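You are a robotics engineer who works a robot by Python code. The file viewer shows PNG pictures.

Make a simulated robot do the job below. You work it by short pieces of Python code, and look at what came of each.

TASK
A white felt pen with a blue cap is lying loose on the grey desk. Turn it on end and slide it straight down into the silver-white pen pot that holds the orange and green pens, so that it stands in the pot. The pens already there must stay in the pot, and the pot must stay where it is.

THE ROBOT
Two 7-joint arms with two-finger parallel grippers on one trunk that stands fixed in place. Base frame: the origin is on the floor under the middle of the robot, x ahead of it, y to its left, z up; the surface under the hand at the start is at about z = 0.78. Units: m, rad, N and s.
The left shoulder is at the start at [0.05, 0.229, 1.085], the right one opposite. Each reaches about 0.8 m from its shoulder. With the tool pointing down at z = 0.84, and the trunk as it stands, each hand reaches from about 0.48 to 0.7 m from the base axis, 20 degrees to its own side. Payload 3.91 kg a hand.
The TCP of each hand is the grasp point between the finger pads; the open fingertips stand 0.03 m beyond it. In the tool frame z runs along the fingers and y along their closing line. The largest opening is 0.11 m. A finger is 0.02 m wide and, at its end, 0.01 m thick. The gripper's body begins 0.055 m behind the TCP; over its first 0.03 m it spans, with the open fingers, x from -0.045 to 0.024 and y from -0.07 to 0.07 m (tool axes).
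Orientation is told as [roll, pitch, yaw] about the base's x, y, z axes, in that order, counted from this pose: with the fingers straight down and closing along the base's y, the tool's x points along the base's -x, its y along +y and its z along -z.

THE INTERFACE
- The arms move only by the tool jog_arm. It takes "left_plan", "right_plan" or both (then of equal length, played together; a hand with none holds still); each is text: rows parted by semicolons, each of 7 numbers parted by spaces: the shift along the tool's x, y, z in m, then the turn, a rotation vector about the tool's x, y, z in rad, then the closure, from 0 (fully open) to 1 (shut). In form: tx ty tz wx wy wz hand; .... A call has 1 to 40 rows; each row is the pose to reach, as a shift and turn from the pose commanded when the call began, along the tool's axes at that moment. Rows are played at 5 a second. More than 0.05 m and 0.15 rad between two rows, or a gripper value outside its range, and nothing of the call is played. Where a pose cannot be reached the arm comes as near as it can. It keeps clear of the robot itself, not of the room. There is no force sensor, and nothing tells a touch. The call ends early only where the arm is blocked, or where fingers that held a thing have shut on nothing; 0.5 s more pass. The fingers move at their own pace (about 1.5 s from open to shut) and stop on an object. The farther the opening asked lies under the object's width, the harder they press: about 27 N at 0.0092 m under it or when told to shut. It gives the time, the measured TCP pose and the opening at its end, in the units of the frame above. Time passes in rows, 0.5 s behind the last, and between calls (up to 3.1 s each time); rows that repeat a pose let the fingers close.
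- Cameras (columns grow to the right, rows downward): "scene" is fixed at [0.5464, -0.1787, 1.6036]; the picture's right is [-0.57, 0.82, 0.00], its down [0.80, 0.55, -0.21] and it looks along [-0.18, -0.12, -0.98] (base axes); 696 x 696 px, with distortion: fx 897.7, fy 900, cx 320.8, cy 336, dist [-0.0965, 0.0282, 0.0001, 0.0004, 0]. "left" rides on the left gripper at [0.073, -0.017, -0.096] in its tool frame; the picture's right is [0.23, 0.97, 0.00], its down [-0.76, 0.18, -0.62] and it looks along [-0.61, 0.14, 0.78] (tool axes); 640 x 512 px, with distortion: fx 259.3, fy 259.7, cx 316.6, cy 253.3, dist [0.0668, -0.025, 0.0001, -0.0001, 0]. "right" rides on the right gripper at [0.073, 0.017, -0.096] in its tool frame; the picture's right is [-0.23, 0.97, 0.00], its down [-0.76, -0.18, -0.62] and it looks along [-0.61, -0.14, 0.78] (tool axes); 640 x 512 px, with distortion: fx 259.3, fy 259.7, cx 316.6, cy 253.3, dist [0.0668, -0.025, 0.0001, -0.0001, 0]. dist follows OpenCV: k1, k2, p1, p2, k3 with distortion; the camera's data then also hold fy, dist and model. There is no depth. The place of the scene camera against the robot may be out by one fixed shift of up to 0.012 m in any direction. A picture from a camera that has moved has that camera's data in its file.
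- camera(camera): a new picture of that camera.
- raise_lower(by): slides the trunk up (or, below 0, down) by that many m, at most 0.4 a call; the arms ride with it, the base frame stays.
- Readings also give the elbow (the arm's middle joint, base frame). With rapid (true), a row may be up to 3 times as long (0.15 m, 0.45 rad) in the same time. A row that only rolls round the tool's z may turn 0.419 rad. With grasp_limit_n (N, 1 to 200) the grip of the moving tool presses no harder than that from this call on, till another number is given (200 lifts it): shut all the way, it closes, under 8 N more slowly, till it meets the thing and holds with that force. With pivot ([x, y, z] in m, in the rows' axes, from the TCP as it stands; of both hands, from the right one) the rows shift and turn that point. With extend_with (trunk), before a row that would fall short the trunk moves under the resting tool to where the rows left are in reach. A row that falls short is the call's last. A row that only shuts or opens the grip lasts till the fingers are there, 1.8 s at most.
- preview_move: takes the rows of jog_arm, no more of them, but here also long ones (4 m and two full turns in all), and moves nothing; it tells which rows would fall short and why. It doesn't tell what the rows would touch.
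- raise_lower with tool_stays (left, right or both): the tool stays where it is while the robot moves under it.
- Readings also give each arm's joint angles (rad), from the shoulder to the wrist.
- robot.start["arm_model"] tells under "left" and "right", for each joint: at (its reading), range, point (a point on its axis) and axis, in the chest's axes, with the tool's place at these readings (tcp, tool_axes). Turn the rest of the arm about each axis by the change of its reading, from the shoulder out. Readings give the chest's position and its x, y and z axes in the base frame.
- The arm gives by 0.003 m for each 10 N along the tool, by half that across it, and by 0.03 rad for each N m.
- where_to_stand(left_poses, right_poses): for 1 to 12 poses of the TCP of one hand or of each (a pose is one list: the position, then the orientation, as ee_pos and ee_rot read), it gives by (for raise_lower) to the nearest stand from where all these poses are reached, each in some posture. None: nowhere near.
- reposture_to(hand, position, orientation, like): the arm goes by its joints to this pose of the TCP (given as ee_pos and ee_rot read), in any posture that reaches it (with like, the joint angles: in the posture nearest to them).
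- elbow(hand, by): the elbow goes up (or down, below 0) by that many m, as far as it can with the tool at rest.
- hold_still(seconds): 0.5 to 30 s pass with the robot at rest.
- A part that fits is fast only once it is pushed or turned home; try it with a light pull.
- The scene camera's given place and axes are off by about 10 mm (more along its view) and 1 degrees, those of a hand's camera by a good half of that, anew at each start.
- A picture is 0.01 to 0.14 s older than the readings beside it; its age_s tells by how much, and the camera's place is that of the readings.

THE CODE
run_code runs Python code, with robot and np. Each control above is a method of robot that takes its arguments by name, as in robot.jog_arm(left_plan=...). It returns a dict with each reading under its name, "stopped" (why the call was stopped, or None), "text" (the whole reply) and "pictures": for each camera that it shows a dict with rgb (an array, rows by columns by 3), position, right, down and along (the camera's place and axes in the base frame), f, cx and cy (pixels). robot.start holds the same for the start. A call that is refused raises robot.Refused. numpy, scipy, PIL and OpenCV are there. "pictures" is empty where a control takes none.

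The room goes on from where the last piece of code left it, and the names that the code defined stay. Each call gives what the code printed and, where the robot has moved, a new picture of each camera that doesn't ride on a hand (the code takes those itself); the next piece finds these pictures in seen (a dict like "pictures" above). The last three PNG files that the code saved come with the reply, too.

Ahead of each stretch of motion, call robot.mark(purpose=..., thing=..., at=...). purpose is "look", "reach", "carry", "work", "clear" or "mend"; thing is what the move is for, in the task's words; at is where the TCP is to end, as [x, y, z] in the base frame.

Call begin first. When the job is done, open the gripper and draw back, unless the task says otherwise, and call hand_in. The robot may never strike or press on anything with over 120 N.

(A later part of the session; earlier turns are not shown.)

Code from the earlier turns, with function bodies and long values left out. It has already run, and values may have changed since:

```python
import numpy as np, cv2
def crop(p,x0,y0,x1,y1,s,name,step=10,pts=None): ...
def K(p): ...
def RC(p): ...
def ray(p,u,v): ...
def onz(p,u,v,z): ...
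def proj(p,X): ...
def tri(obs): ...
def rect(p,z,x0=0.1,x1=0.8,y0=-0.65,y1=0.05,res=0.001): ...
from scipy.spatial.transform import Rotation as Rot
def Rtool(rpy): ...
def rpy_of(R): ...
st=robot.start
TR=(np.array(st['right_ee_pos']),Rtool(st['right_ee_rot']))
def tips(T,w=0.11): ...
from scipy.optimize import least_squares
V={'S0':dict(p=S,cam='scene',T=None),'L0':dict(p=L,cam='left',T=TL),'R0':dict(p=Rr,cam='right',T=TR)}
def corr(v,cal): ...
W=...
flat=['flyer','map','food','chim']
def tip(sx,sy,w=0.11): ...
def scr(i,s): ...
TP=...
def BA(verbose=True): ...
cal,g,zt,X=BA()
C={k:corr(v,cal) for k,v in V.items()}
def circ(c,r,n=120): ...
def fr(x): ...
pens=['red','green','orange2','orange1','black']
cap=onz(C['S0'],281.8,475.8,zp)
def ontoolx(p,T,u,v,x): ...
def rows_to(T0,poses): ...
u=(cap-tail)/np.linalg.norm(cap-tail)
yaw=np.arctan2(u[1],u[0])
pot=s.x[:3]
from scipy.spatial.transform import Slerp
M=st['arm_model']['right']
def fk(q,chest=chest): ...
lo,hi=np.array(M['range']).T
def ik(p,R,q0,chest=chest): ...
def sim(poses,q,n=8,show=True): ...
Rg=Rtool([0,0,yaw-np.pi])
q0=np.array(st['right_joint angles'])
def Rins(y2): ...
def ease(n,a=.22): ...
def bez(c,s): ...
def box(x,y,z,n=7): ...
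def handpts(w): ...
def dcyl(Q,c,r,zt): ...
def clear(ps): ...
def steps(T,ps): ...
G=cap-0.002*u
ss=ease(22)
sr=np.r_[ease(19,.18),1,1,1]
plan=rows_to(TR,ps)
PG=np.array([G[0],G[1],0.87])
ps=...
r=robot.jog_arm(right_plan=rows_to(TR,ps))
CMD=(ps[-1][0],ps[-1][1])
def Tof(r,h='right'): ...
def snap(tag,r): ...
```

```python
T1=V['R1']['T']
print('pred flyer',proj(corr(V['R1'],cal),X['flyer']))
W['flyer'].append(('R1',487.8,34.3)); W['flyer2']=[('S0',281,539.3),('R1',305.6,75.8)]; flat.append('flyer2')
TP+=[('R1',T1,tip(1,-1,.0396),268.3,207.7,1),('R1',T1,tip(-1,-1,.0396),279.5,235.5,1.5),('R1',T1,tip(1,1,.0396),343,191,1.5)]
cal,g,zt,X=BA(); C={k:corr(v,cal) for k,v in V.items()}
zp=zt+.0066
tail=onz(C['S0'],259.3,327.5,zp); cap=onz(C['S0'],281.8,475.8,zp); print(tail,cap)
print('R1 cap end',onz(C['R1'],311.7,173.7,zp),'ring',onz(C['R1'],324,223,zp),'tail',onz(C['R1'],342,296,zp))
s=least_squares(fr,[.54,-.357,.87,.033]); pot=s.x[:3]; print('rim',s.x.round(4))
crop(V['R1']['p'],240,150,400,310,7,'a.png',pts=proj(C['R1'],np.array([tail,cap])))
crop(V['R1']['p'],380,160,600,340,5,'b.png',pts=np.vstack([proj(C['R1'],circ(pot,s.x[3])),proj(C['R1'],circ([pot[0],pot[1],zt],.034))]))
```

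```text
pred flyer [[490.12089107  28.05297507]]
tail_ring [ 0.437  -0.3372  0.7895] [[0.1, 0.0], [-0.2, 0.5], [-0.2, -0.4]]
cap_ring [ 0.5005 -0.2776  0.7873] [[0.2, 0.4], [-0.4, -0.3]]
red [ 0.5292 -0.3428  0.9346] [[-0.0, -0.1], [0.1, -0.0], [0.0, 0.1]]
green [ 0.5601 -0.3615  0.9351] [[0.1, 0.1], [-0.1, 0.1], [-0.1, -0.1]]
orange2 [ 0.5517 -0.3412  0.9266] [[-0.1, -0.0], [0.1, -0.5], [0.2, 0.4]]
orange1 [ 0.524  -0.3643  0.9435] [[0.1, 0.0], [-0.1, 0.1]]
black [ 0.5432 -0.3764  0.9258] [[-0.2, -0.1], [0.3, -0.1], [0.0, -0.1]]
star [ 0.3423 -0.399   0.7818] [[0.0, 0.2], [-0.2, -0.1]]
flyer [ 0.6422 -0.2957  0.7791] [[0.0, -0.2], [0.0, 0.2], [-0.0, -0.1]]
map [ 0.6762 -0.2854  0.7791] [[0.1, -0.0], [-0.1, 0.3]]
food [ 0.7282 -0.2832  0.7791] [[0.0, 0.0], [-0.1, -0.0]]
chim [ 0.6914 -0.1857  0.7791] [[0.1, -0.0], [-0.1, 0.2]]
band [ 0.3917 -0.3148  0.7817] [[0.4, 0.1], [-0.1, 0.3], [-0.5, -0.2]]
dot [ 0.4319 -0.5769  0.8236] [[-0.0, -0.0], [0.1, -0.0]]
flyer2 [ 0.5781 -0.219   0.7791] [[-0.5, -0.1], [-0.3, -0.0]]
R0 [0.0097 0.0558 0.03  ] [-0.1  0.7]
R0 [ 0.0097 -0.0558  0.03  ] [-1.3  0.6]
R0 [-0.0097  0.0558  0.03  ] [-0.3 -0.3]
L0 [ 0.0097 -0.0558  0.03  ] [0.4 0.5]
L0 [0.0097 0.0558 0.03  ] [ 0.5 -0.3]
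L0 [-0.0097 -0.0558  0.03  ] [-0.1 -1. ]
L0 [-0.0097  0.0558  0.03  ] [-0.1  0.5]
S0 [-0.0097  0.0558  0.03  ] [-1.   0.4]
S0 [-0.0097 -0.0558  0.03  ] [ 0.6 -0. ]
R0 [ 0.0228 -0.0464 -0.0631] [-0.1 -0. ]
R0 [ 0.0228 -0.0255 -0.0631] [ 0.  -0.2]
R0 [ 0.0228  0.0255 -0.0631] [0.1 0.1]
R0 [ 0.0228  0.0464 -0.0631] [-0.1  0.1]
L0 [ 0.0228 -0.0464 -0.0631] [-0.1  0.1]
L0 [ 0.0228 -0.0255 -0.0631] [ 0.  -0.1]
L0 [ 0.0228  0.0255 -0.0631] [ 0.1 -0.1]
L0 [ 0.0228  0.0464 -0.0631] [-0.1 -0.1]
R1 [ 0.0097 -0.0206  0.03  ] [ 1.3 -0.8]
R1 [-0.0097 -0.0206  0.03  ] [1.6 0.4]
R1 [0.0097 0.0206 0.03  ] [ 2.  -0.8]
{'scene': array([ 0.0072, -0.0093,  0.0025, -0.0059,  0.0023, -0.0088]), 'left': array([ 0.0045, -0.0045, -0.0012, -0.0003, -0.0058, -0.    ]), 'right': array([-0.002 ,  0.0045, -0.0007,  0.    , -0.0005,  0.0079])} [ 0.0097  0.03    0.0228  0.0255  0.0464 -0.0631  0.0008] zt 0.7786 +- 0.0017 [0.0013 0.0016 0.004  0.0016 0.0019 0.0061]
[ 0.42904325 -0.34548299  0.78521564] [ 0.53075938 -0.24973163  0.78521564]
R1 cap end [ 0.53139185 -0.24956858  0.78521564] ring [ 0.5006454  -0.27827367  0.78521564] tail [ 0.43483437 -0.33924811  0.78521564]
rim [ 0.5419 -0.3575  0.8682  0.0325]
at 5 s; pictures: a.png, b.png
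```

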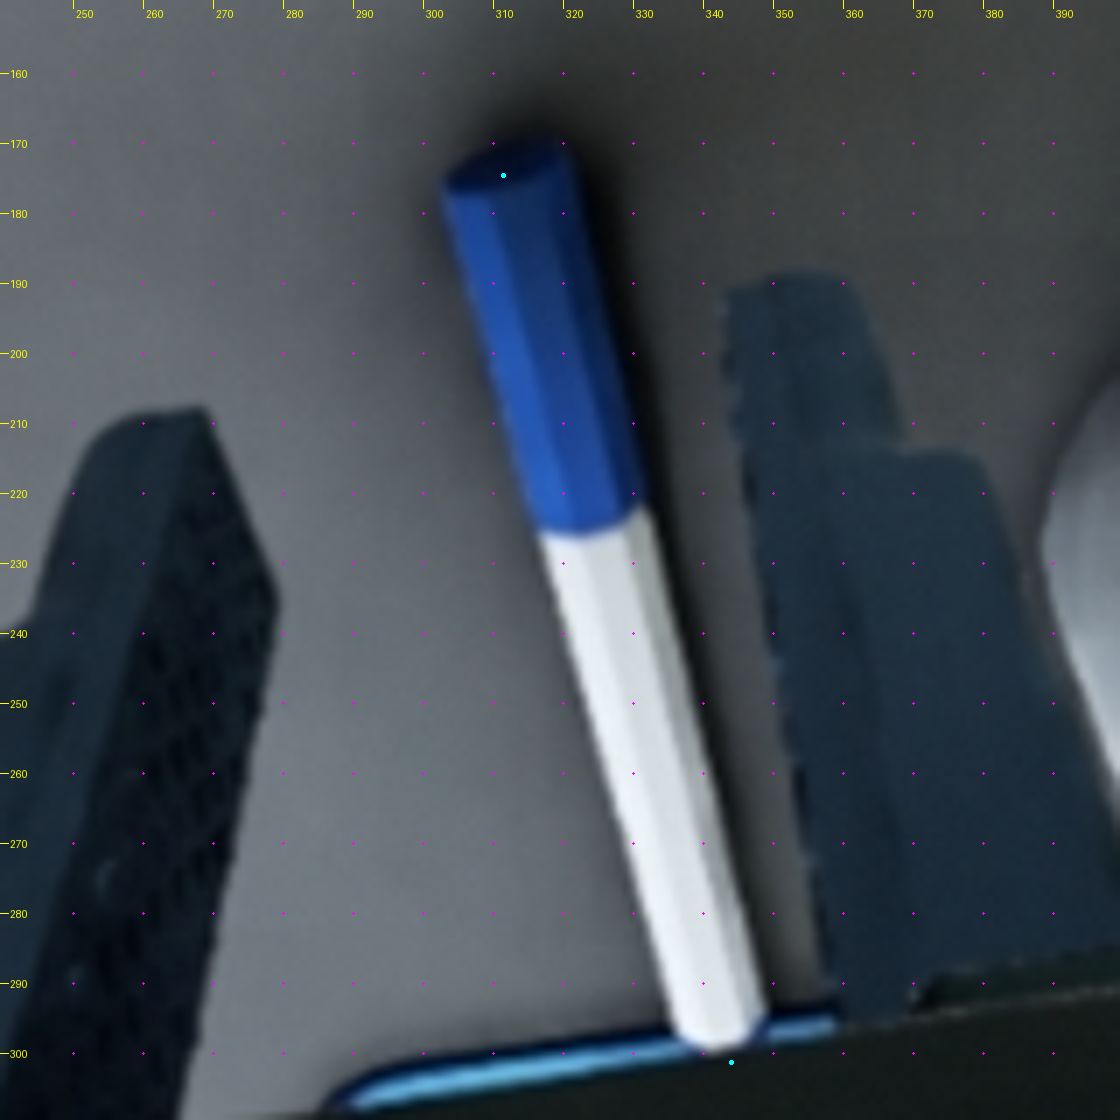

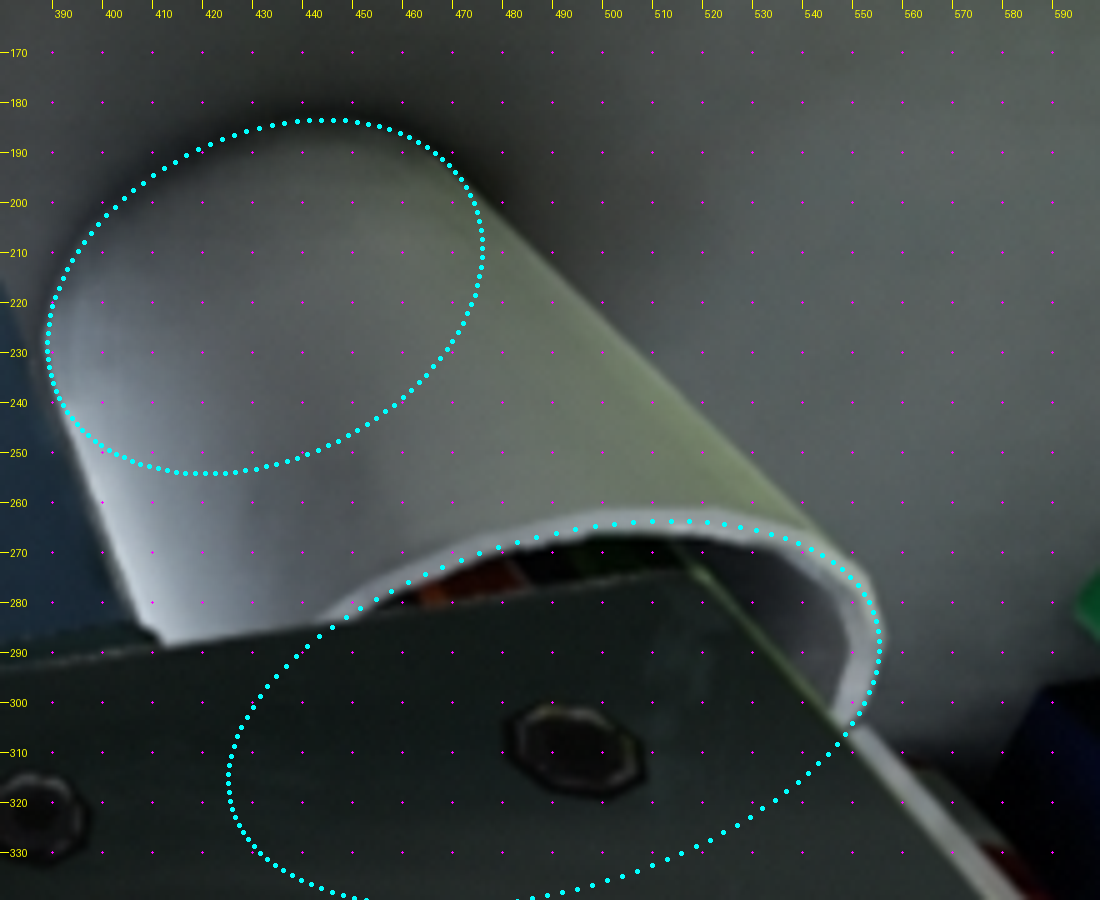

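```python
cap=np.array([.5311,-.2496,zp]); G=cap-0.003*u; G[2]=0.811
ps=[(CMD[0]+(G-CMD[0])*s,Rg,.64+.06*s) for s in ease(6,.4)]+[(G,Rg,.70),(G,Rg,1.0)]
robot.mark(purpose='reach',thing='white felt pen with a blue cap',at=G.tolist())
r=robot.jog_arm(right_plan=rows_to(CMD,ps),grasp_limit_n=20); print(r['text'],r['stopped'])
CMD=(G,Rg); snap('2',r)
crop(V['R2']['p'],140,100,500,360,4,'a.png',step=20); crop(V['L2']['p'],0,40,260,300,4,'b.png',step=20)
```

```text
clock: 7.3
left_ee_pos: [0.4091, -0.0792, 1.0613]
left_ee_rot: [-0.001, 0.002, 0.003]
left_width: 0.1101
left_joint angles: [1.703, -0.059, -1.178, 1.347, 1.621, -1.972, 1.447]
left_elbow: [0.3539, 0.1953, 1.1331]
right_ee_pos: [0.5278, -0.2527, 0.8098]
right_ee_rot: [0.003, -0.004, -2.384]
right_width: 0.013
right_joint angles: [1.442, 0.749, -1.642, 1.436, -1.648, 1.405, -0.061]
right_elbow: [0.2861, -0.4235, 1.0535]
right joints allow a turn about the tool's z of: [2.967, -2.793]
trunk travel left (down, up): [-0.305, 0.198]
chest position: [-0.0001, 0.0004, 1.0851]
chest axes: [[1.0, 0.0, 0.0], [0.0, 1.0, 0.0], [0.0, 0.0, 1.0]] None
taken
at 7 s; pictures: scene, a.png, b.png
```

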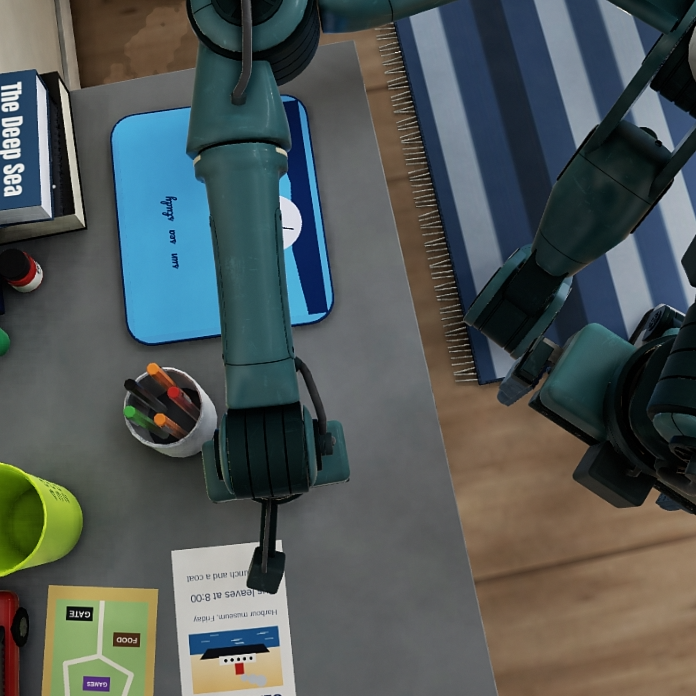

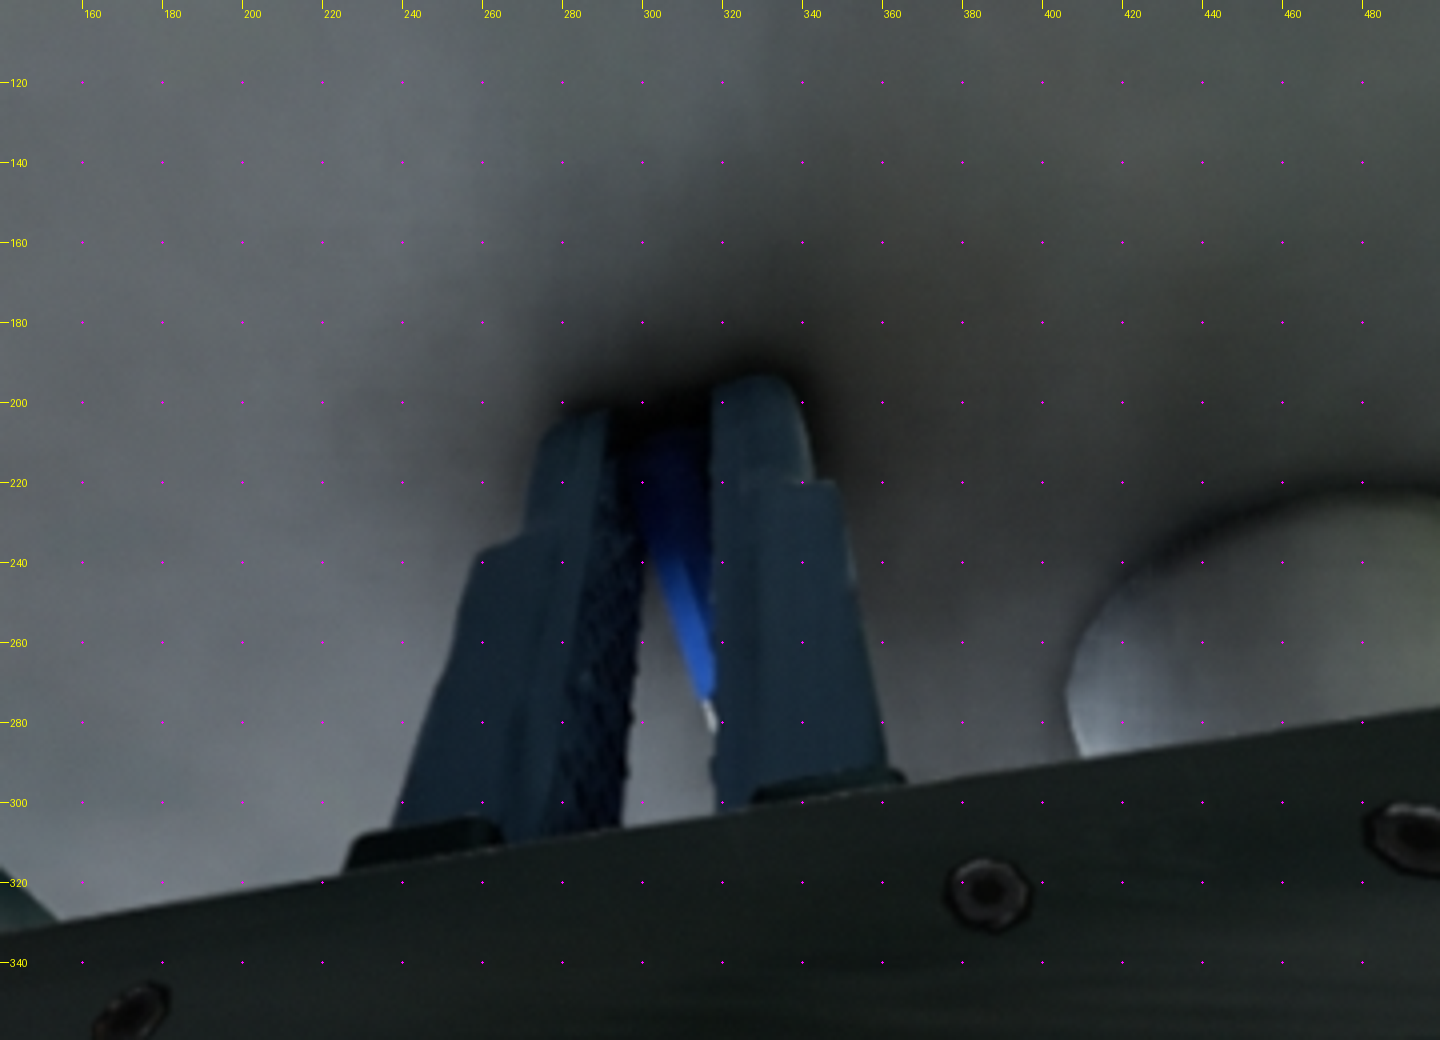

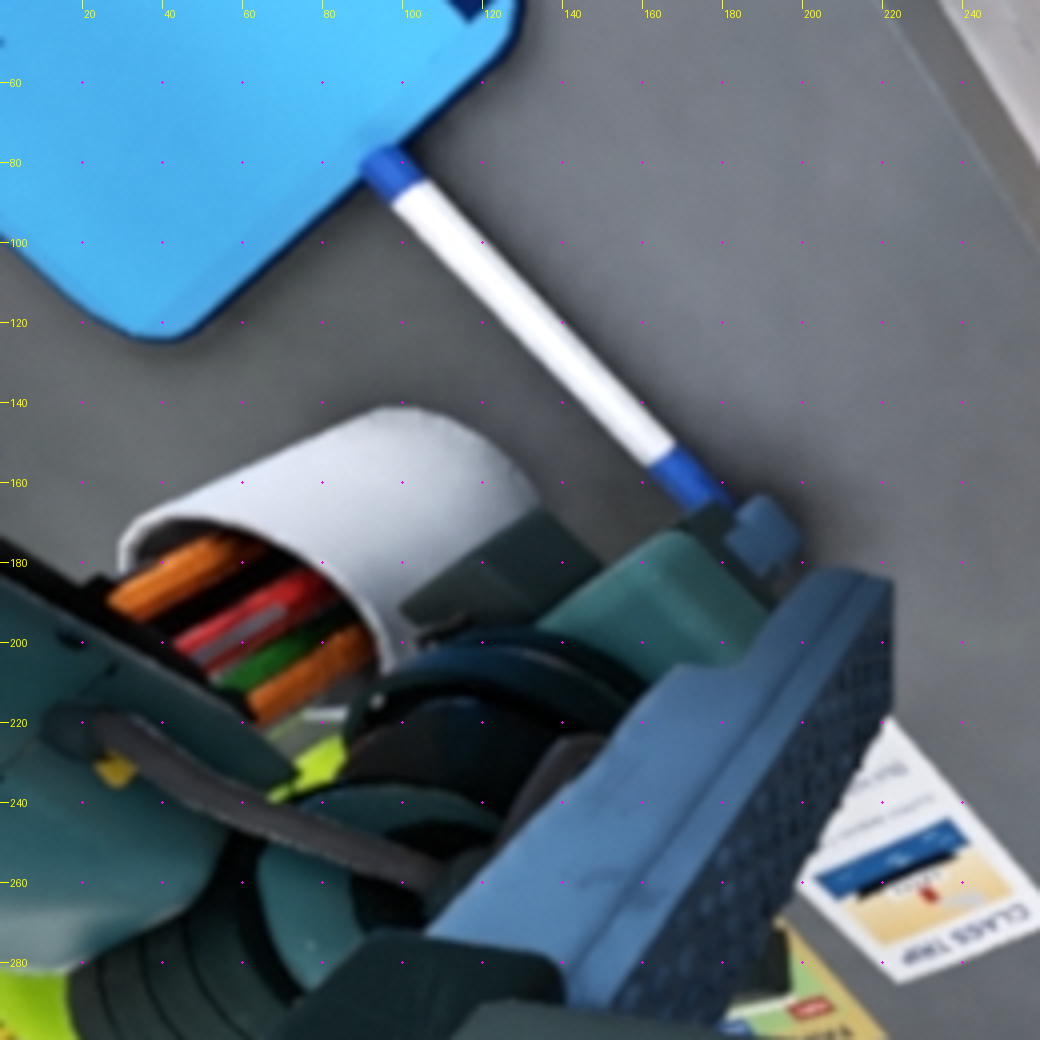

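```python
T2=V['R2']['T']; cap_t=T2[1].T@(cap-T2[0]); tail_t=T2[1].T@(tail-T2[0]); print(cap_t,tail_t)
ring=np.mean([X[k] for k in pens],0); print(ring,pot)
ctr=(ring[:2]+pot[:2])/2
Ri=Rins(np.radians(52)); gp=np.array([0,0,cap_t[2]])
A=G+Rg@gp; B=np.array([*ctr,0.958-tail_t[0]])
n=20; sl=Slerp([0,1],Rot.from_matrix([Rg,Ri]))
sr2=np.r_[0,0,0,ease(16,.25),1]
ps=[]
for s,q in zip(ease(n,.25),sr2):
    R=sl(min(q,1)).as_matrix(); p=bez([A,A+[0,0,.2],[A[0]+.003,A[1]-.015,B[2]+.012],B],s); ps.append((p-R@gp,R,1.0))
print(steps(CMD,ps)); print(np.array(clear([(p,R,.88) for p,R,h in ps])))
penp=np.linspace(cap_t,tail_t,15)
print(np.round([min(dcyl(p+penp@R.T,pot,.034,.868),dcyl(p+penp@R.T,pot,.026,.944))-.007 for p,R,h in ps],3))
print(np.round([(p+R@tail_t)[2] for p,R,h in ps],3))
print(robot.preview_move(right_plan=rows_to(CMD,ps+[(ps[-1][0]-[0,0,.14],Ri,1),(ps[-1][0]-[0,0,.07]-.08*Ri[:,2],Ri,1)]))['text'])
q=np.array(r['right_joint angles'])
for p,R,h in ps:
    q,e=ik(p,R,q); J=fk(q)[2]; print(q.round(2),J[3].round(2),J[5].round(2),round(dcyl(np.linspace(J[3],J[5],20),pot,.026,.944),3))
```

```text
[ 4.62596683e-03 -5.81485888e-05  2.45659896e-02] [-0.13540471 -0.00053236  0.0251247 ]
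[ 0.54161711 -0.35725957  0.93313489] [ 0.54190142 -0.35753412  0.8682421 ]
(np.float64(0.03108808406061329), 0.12010295928521529)
[0.014 0.014 0.013 0.021 0.031 0.051 0.051 0.055 0.065 0.078 0.091 0.103
 0.114 0.123 0.126 0.123 0.119 0.116 0.116 0.116]
[0.045 0.045 0.045 0.044 0.047 0.049 0.047 0.044 0.043 0.041 0.039 0.033
 0.026 0.017 0.01  0.007 0.008 0.008 0.007 0.007]
[0.792 0.808 0.833 0.859 0.881 0.897 0.909 0.919 0.928 0.935 0.942 0.947
 0.951 0.954 0.957 0.958 0.959 0.959 0.958 0.958]
every row is in reach
[ 1.45  0.75 -1.64  1.44 -1.64  1.41 -0.06] [ 0.29 -0.43  1.06] [ 0.53 -0.25  1.01] 0.097
[ 1.48  0.76 -1.63  1.45 -1.62  1.44 -0.06] [ 0.29 -0.43  1.06] [ 0.53 -0.25  1.02] 0.108
[ 1.52  0.77 -1.61  1.46 -1.6   1.49 -0.06] [ 0.29 -0.43  1.07] [ 0.53 -0.25  1.05] 0.127
[ 1.56  0.79 -1.58  1.49 -1.57  1.53 -0.06] [ 0.28 -0.43  1.08] [ 0.53 -0.26  1.08] 0.149
[ 1.6   0.83 -1.54  1.53 -1.54  1.53 -0.07] [ 0.27 -0.45  1.09] [ 0.52 -0.27  1.11] 0.173
[ 1.62  0.9  -1.49  1.58 -1.51  1.5  -0.08] [ 0.26 -0.46  1.1 ] [ 0.5  -0.29  1.13] 0.195
[ 1.64  0.97 -1.44  1.63 -1.47  1.45 -0.11] [ 0.24 -0.47  1.1 ] [ 0.49 -0.31  1.16] 0.214
[ 1.64  1.03 -1.39  1.66 -1.42  1.39 -0.15] [ 0.23 -0.49  1.1 ] [ 0.47 -0.33  1.17] 0.231
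[ 1.63  1.1  -1.35  1.69 -1.37  1.31 -0.2 ] [ 0.21 -0.5   1.1 ] [ 0.46 -0.35  1.18] 0.244
[ 1.62  1.16 -1.31  1.71 -1.31  1.24 -0.25] [ 0.19 -0.51  1.1 ] [ 0.44 -0.37  1.19] 0.254
[ 1.59  1.22 -1.27  1.72 -1.24  1.15 -0.32] [ 0.18 -0.51  1.09] [ 0.43 -0.39  1.19] 0.26
[ 1.56  1.27 -1.24  1.72 -1.15  1.06 -0.41] [ 0.16 -0.52  1.09] [ 0.42 -0.41  1.19] 0.263
[ 1.51  1.32 -1.21  1.72 -1.04  0.97 -0.53] [ 0.15 -0.52  1.09] [ 0.42 -0.43  1.18] 0.263
[ 1.45  1.36 -1.18  1.7  -0.9   0.88 -0.67] [ 0.13 -0.53  1.08] [ 0.41 -0.45  1.17] 0.26
[ 1.38  1.4  -1.15  1.68 -0.72  0.81 -0.86] [ 0.12 -0.53  1.08] [ 0.41 -0.47  1.15] 0.255
[ 1.3   1.42 -1.12  1.65 -0.51  0.77 -1.07] [ 0.11 -0.53  1.08] [ 0.41 -0.49  1.13] 0.248
[ 1.23  1.43 -1.1   1.61 -0.31  0.77 -1.27] [ 0.11 -0.53  1.07] [ 0.41 -0.5   1.11] 0.242
[ 1.18  1.43 -1.08  1.57 -0.18  0.79 -1.41] [ 0.11 -0.53  1.07] [ 0.41 -0.52  1.1 ] 0.239
[ 1.16  1.43 -1.08  1.55 -0.14  0.81 -1.46] [ 0.11 -0.53  1.07] [ 0.41 -0.52  1.09] 0.239
[ 1.16  1.43 -1.08  1.54 -0.14  0.82 -1.46] [ 0.11 -0.53  1.07] [ 0.41 -0.53  1.09] 0.241
at 7 s; pictures: scene
```

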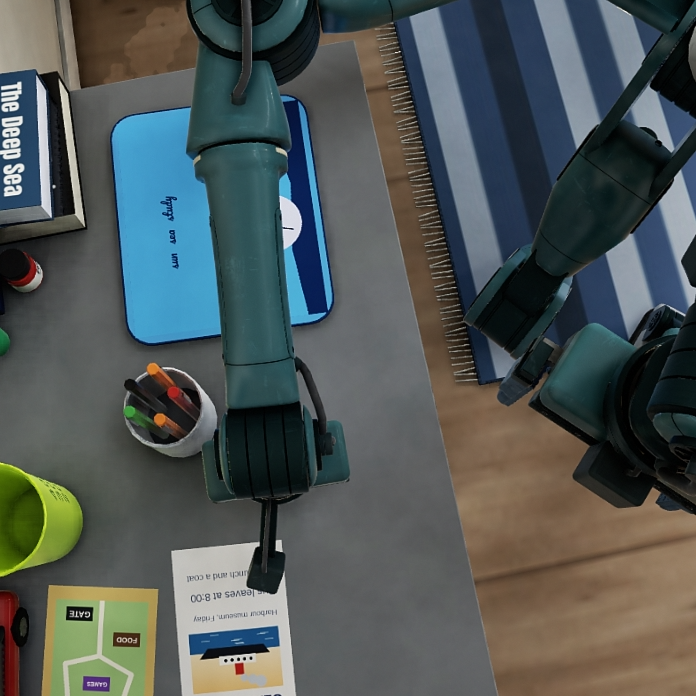

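```python
B=np.array([*ctr,0.961-tail_t[0]]); ps=[]
for s,q in zip(ease(n,.25),sr2):
    R=sl(min(q,1)).as_matrix(); p=bez([A,A+[0,0,.2],[A[0]+.003,A[1]-.015,B[2]+.02],B],s); ps.append((p-R@gp,R,1.0))
robot.mark(purpose='carry',thing='white felt pen with a blue cap',at=ps[-1][0].tolist())
r=robot.jog_arm(right_plan=rows_to(CMD,ps)); print(r['text'],r['stopped'])
CMD=(ps[-1][0],Ri); snap('3',r); T3=V['R3']['T']
print('err',T3[0]-CMD[0],Rot.from_matrix(T3[1]@Ri.T).as_rotvec())
C={k:corr(v,cal) for k,v in V.items()}
pp=np.array([T3[0]+T3[1]@cap_t,T3[0]+T3[1]@tail_t]+[X[k] for k in pens])
crop(V['R3']['p'],0,0,640,400,2,'a.png',step=20,pts=proj(C['R3'],pp)); crop(V['L3']['p'],0,100,260,400,4,'b.png',step=20,pts=proj(C['L3'],pp))
crop(V['S3']['p'],40,310,230,480,7,'c.png',pts=proj(C['S3'],pp))
```

```text
clock: 11.6
left_ee_pos: [0.4092, -0.0792, 1.0613]
left_ee_rot: [-0.001, 0.002, 0.003]
left_width: 0.1101
left_joint angles: [1.705, -0.061, -1.178, 1.346, 1.621, -1.974, 1.447]
left_elbow: [0.3539, 0.1953, 1.1331]
right_ee_pos: [0.5258, -0.3759, 1.0963]
right_ee_rot: [2.022, 1.568, -0.21]
right_width: 0.013
right_joint angles: [1.121, 1.426, -1.016, 1.539, -0.164, 0.819, -1.429]
right_elbow: [0.1068, -0.5316, 1.0644]
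right joints allow a turn about the tool's z of: [4.538, -1.571]
trunk travel left (down, up): [-0.305, 0.198]
chest position: [0.0005, -0.0002, 1.0838]
chest axes: [[1.0, 0.0, -0.0001], [0.0, 1.0, 0.0001], [0.0001, -0.0001, 1.0]] None
taken
err [-0.00083493  0.00085511 -0.00010471] [-0.00058569 -0.0027343   0.00202144]
at 12 s; pictures: scene, a.png, b.png, c.png
```

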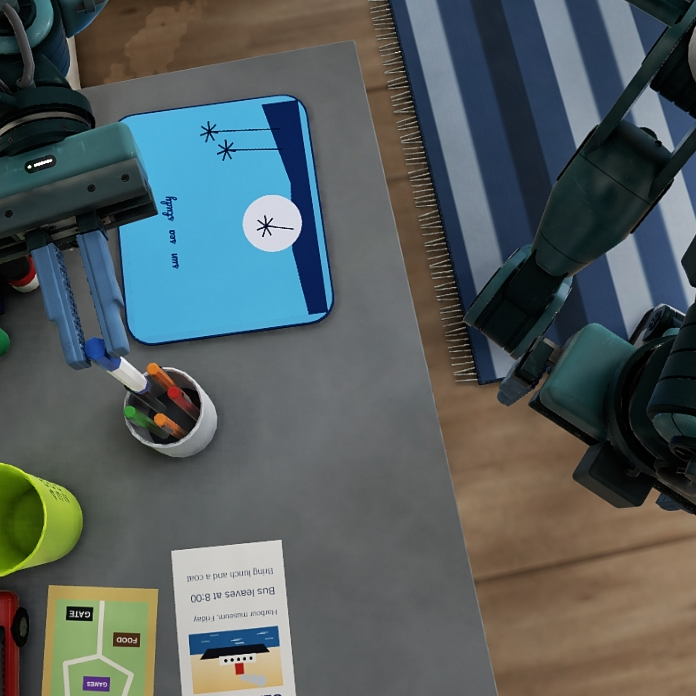

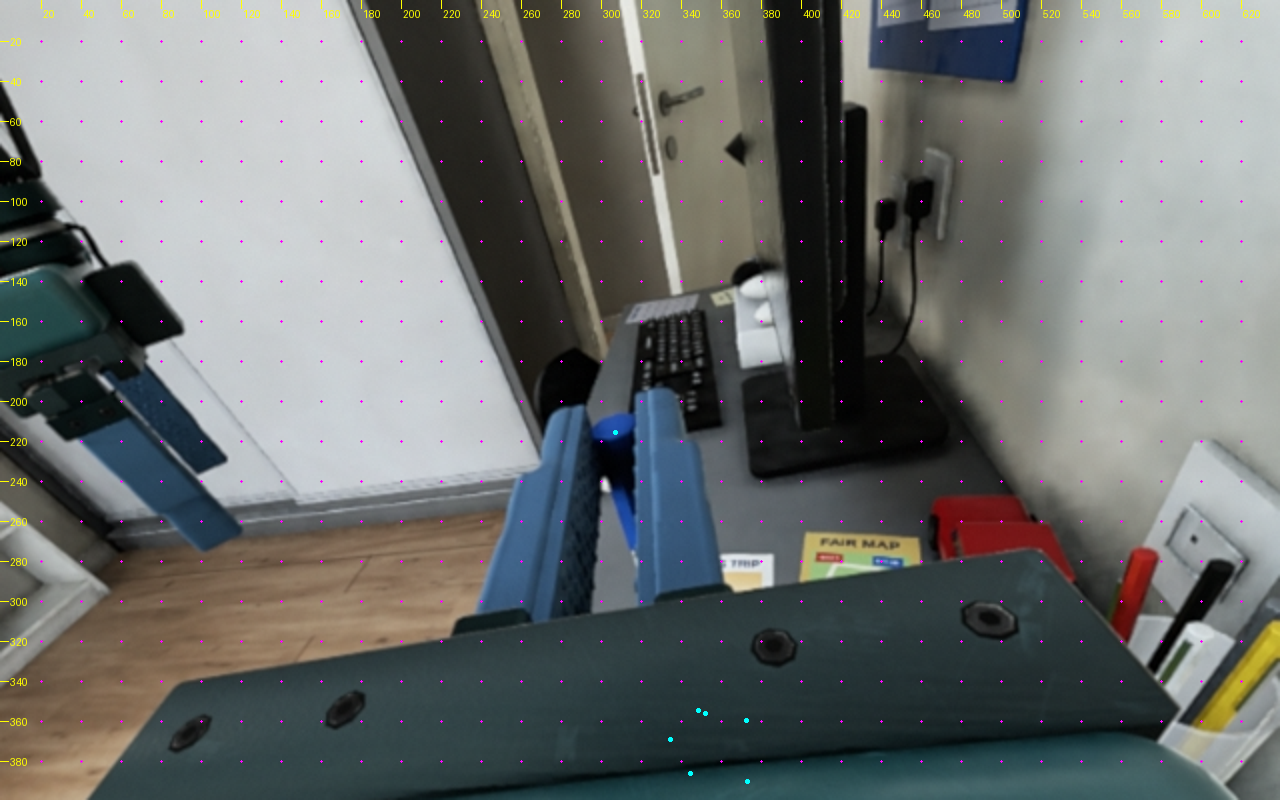

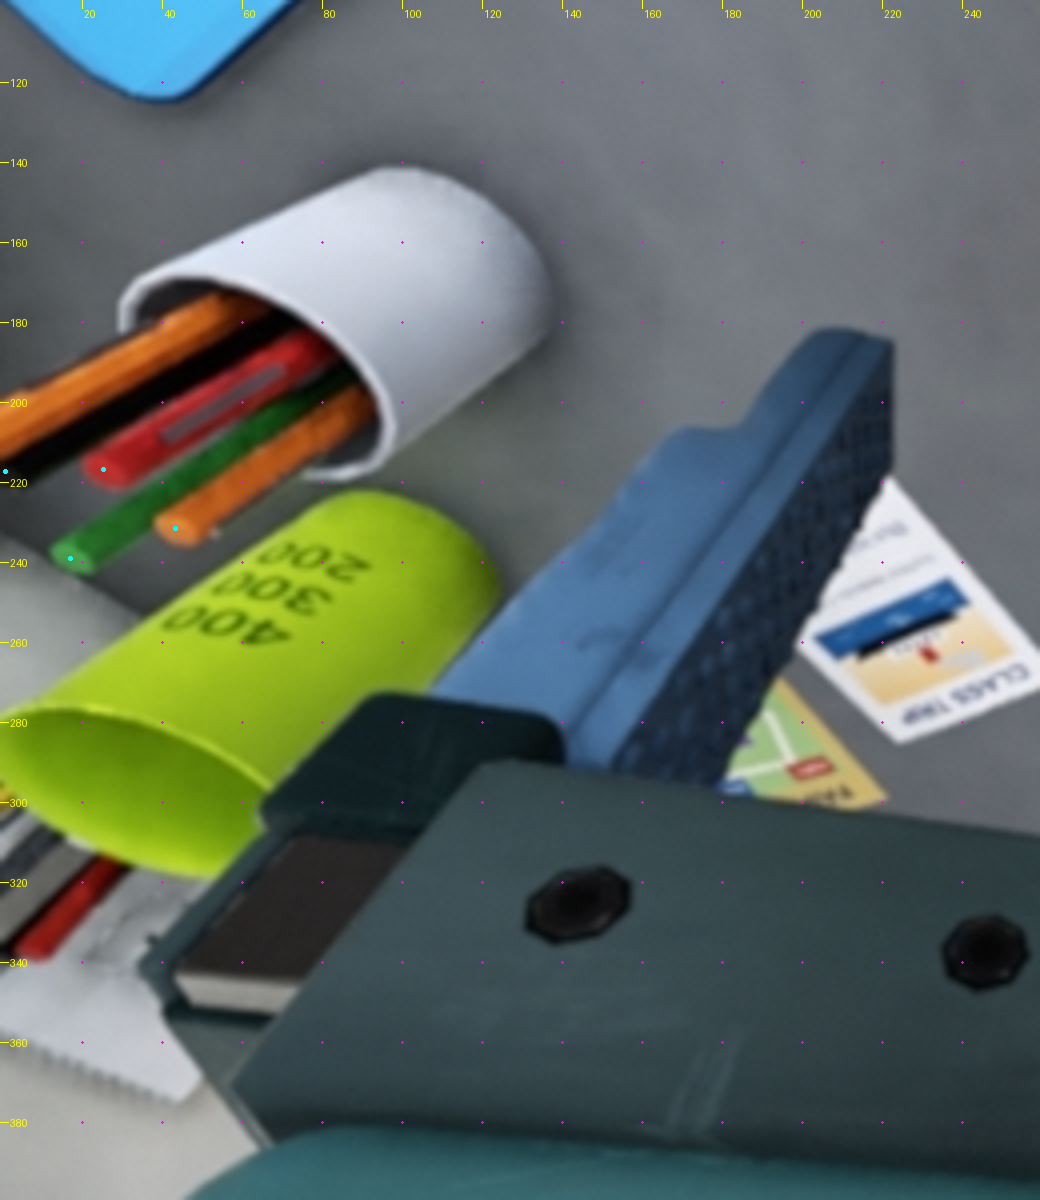

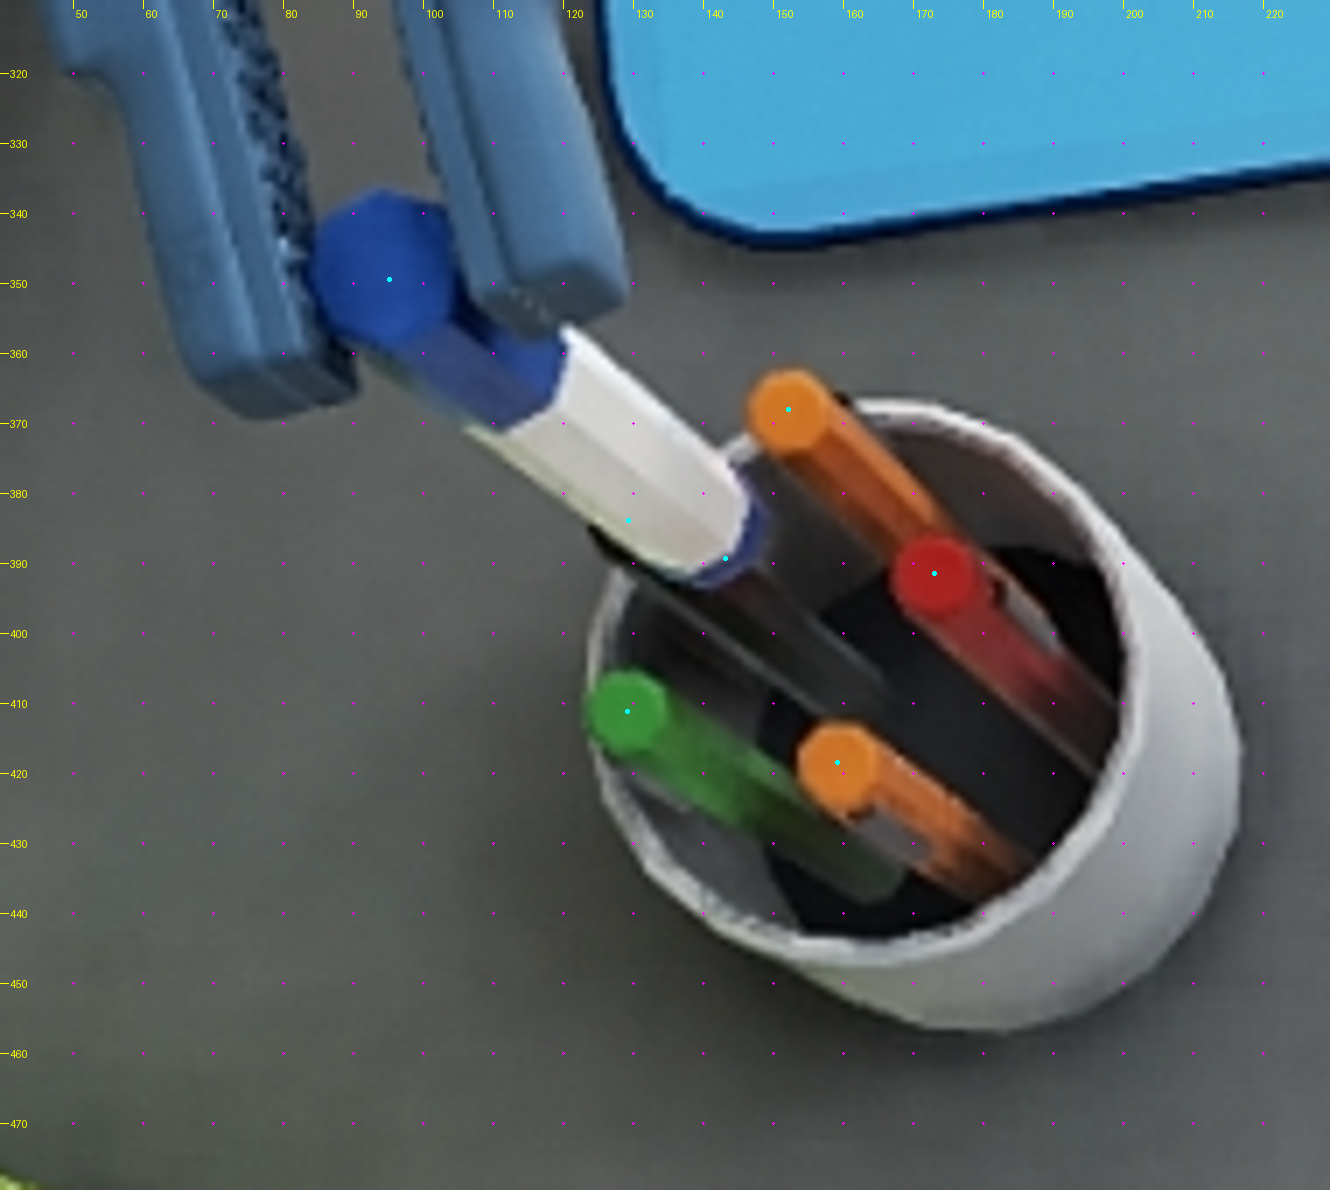

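```python
c3=onz(C['S3'],94.2,347.7,pp[0][2]); t3=onz(C['S3'],140.6,384.6,pp[1][2]); print(c3,t3,pp[:2],ctr)
cap_t=T3[1].T@(c3-T3[0]); tail_t=T3[1].T@(t3-T3[0]); print(cap_t,tail_t)
ax=Ri@(cap_t-tail_t); ax/=np.linalg.norm(ax); w=np.cross(ax,[0,0,1]); print('tilt',np.degrees(w))
Rf=Rot.from_rotvec(w).as_matrix()@Ri
E=np.array([*ctr,0])-Rf@cap_t; E[2]=0.958
print(E,E-CMD[0])
assert np.linalg.norm((E-CMD[0])[:2])<.006 and np.linalg.norm(w)<.04
ps=[]; sl=Slerp([0,1],Rot.from_matrix([Ri,Rf]))
for i,s in enumerate(ease(14,.35)):
    k=min(1,(i+1)/3); p=CMD[0]+(E-CMD[0])*[k,k,s]; ps.append((p,sl(k).as_matrix(),1.0))
robot.mark(purpose='carry',thing='white felt pen with a blue cap',at=E.tolist())
r=robot.jog_arm(right_plan=rows_to(CMD,ps)); print(r['text'],r['stopped'])
CMD=(E,Rf); snap('4',r); T4=V['R4']['T']
C={k:corr(v,cal) for k,v in V.items()}
pp=np.array([T4[0]+T4[1]@cap_t,T4[0]+T4[1]@tail_t]+[X[k] for k in pens])
crop(V['R4']['p'],200,160,420,330,6,'a.png',step=20,pts=proj(C['R4'],pp)); crop(V['L4']['p'],0,100,200,300,5,'b.png',step=20,pts=proj(C['L4'],pp))
crop(V['S4']['p'],60,310,250,480,7,'c.png',pts=proj(C['S4'],pp))
```

```text
[ 0.54035144 -0.35753446  1.10095576] [ 0.53941089 -0.35944101  0.96092512] [[ 0.54082658 -0.35647279  1.10095576]
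 [ 0.54117836 -0.35582226  0.96092512]] [ 0.54175926 -0.35739685]
[0.00462665 0.00021878 0.02343629] [-0.13540199  0.00029482  0.02118324]
tilt [ 0.74551422 -0.54298189  0.        ]
[ 0.52720367 -0.37566755  0.958     ] [ 0.00056874  0.00108756 -0.13840471]
clock: 14.8
left_ee_pos: [0.4091, -0.0792, 1.0613]
left_ee_rot: [-0.001, 0.002, 0.003]
left_width: 0.1101
left_joint angles: [1.702, -0.059, -1.18, 1.349, 1.62, -1.972, 1.447]
left_elbow: [0.3539, 0.1953, 1.1331]
right_ee_pos: [0.5267, -0.376, 0.9591]
right_ee_rot: [-2.94, 1.557, 1.109]
right_width: 0.013
right_joint angles: [0.84, 1.349, -1.096, 1.449, 0.126, 0.864, -1.923]
right_elbow: [0.118, -0.5271, 1.0363]
right joints allow a turn about the tool's z of: [5.061, -1.745]
trunk travel left (down, up): [-0.305, 0.198]
chest position: [-0.0001, -0.0002, 1.0851]
chest axes: [[1.0, 0.0, 0.0], [0.0, 1.0, 0.0], [0.0, 0.0, 1.0]] None
taken
at 15 s; pictures: scene, a.png, b.png, c.png
```

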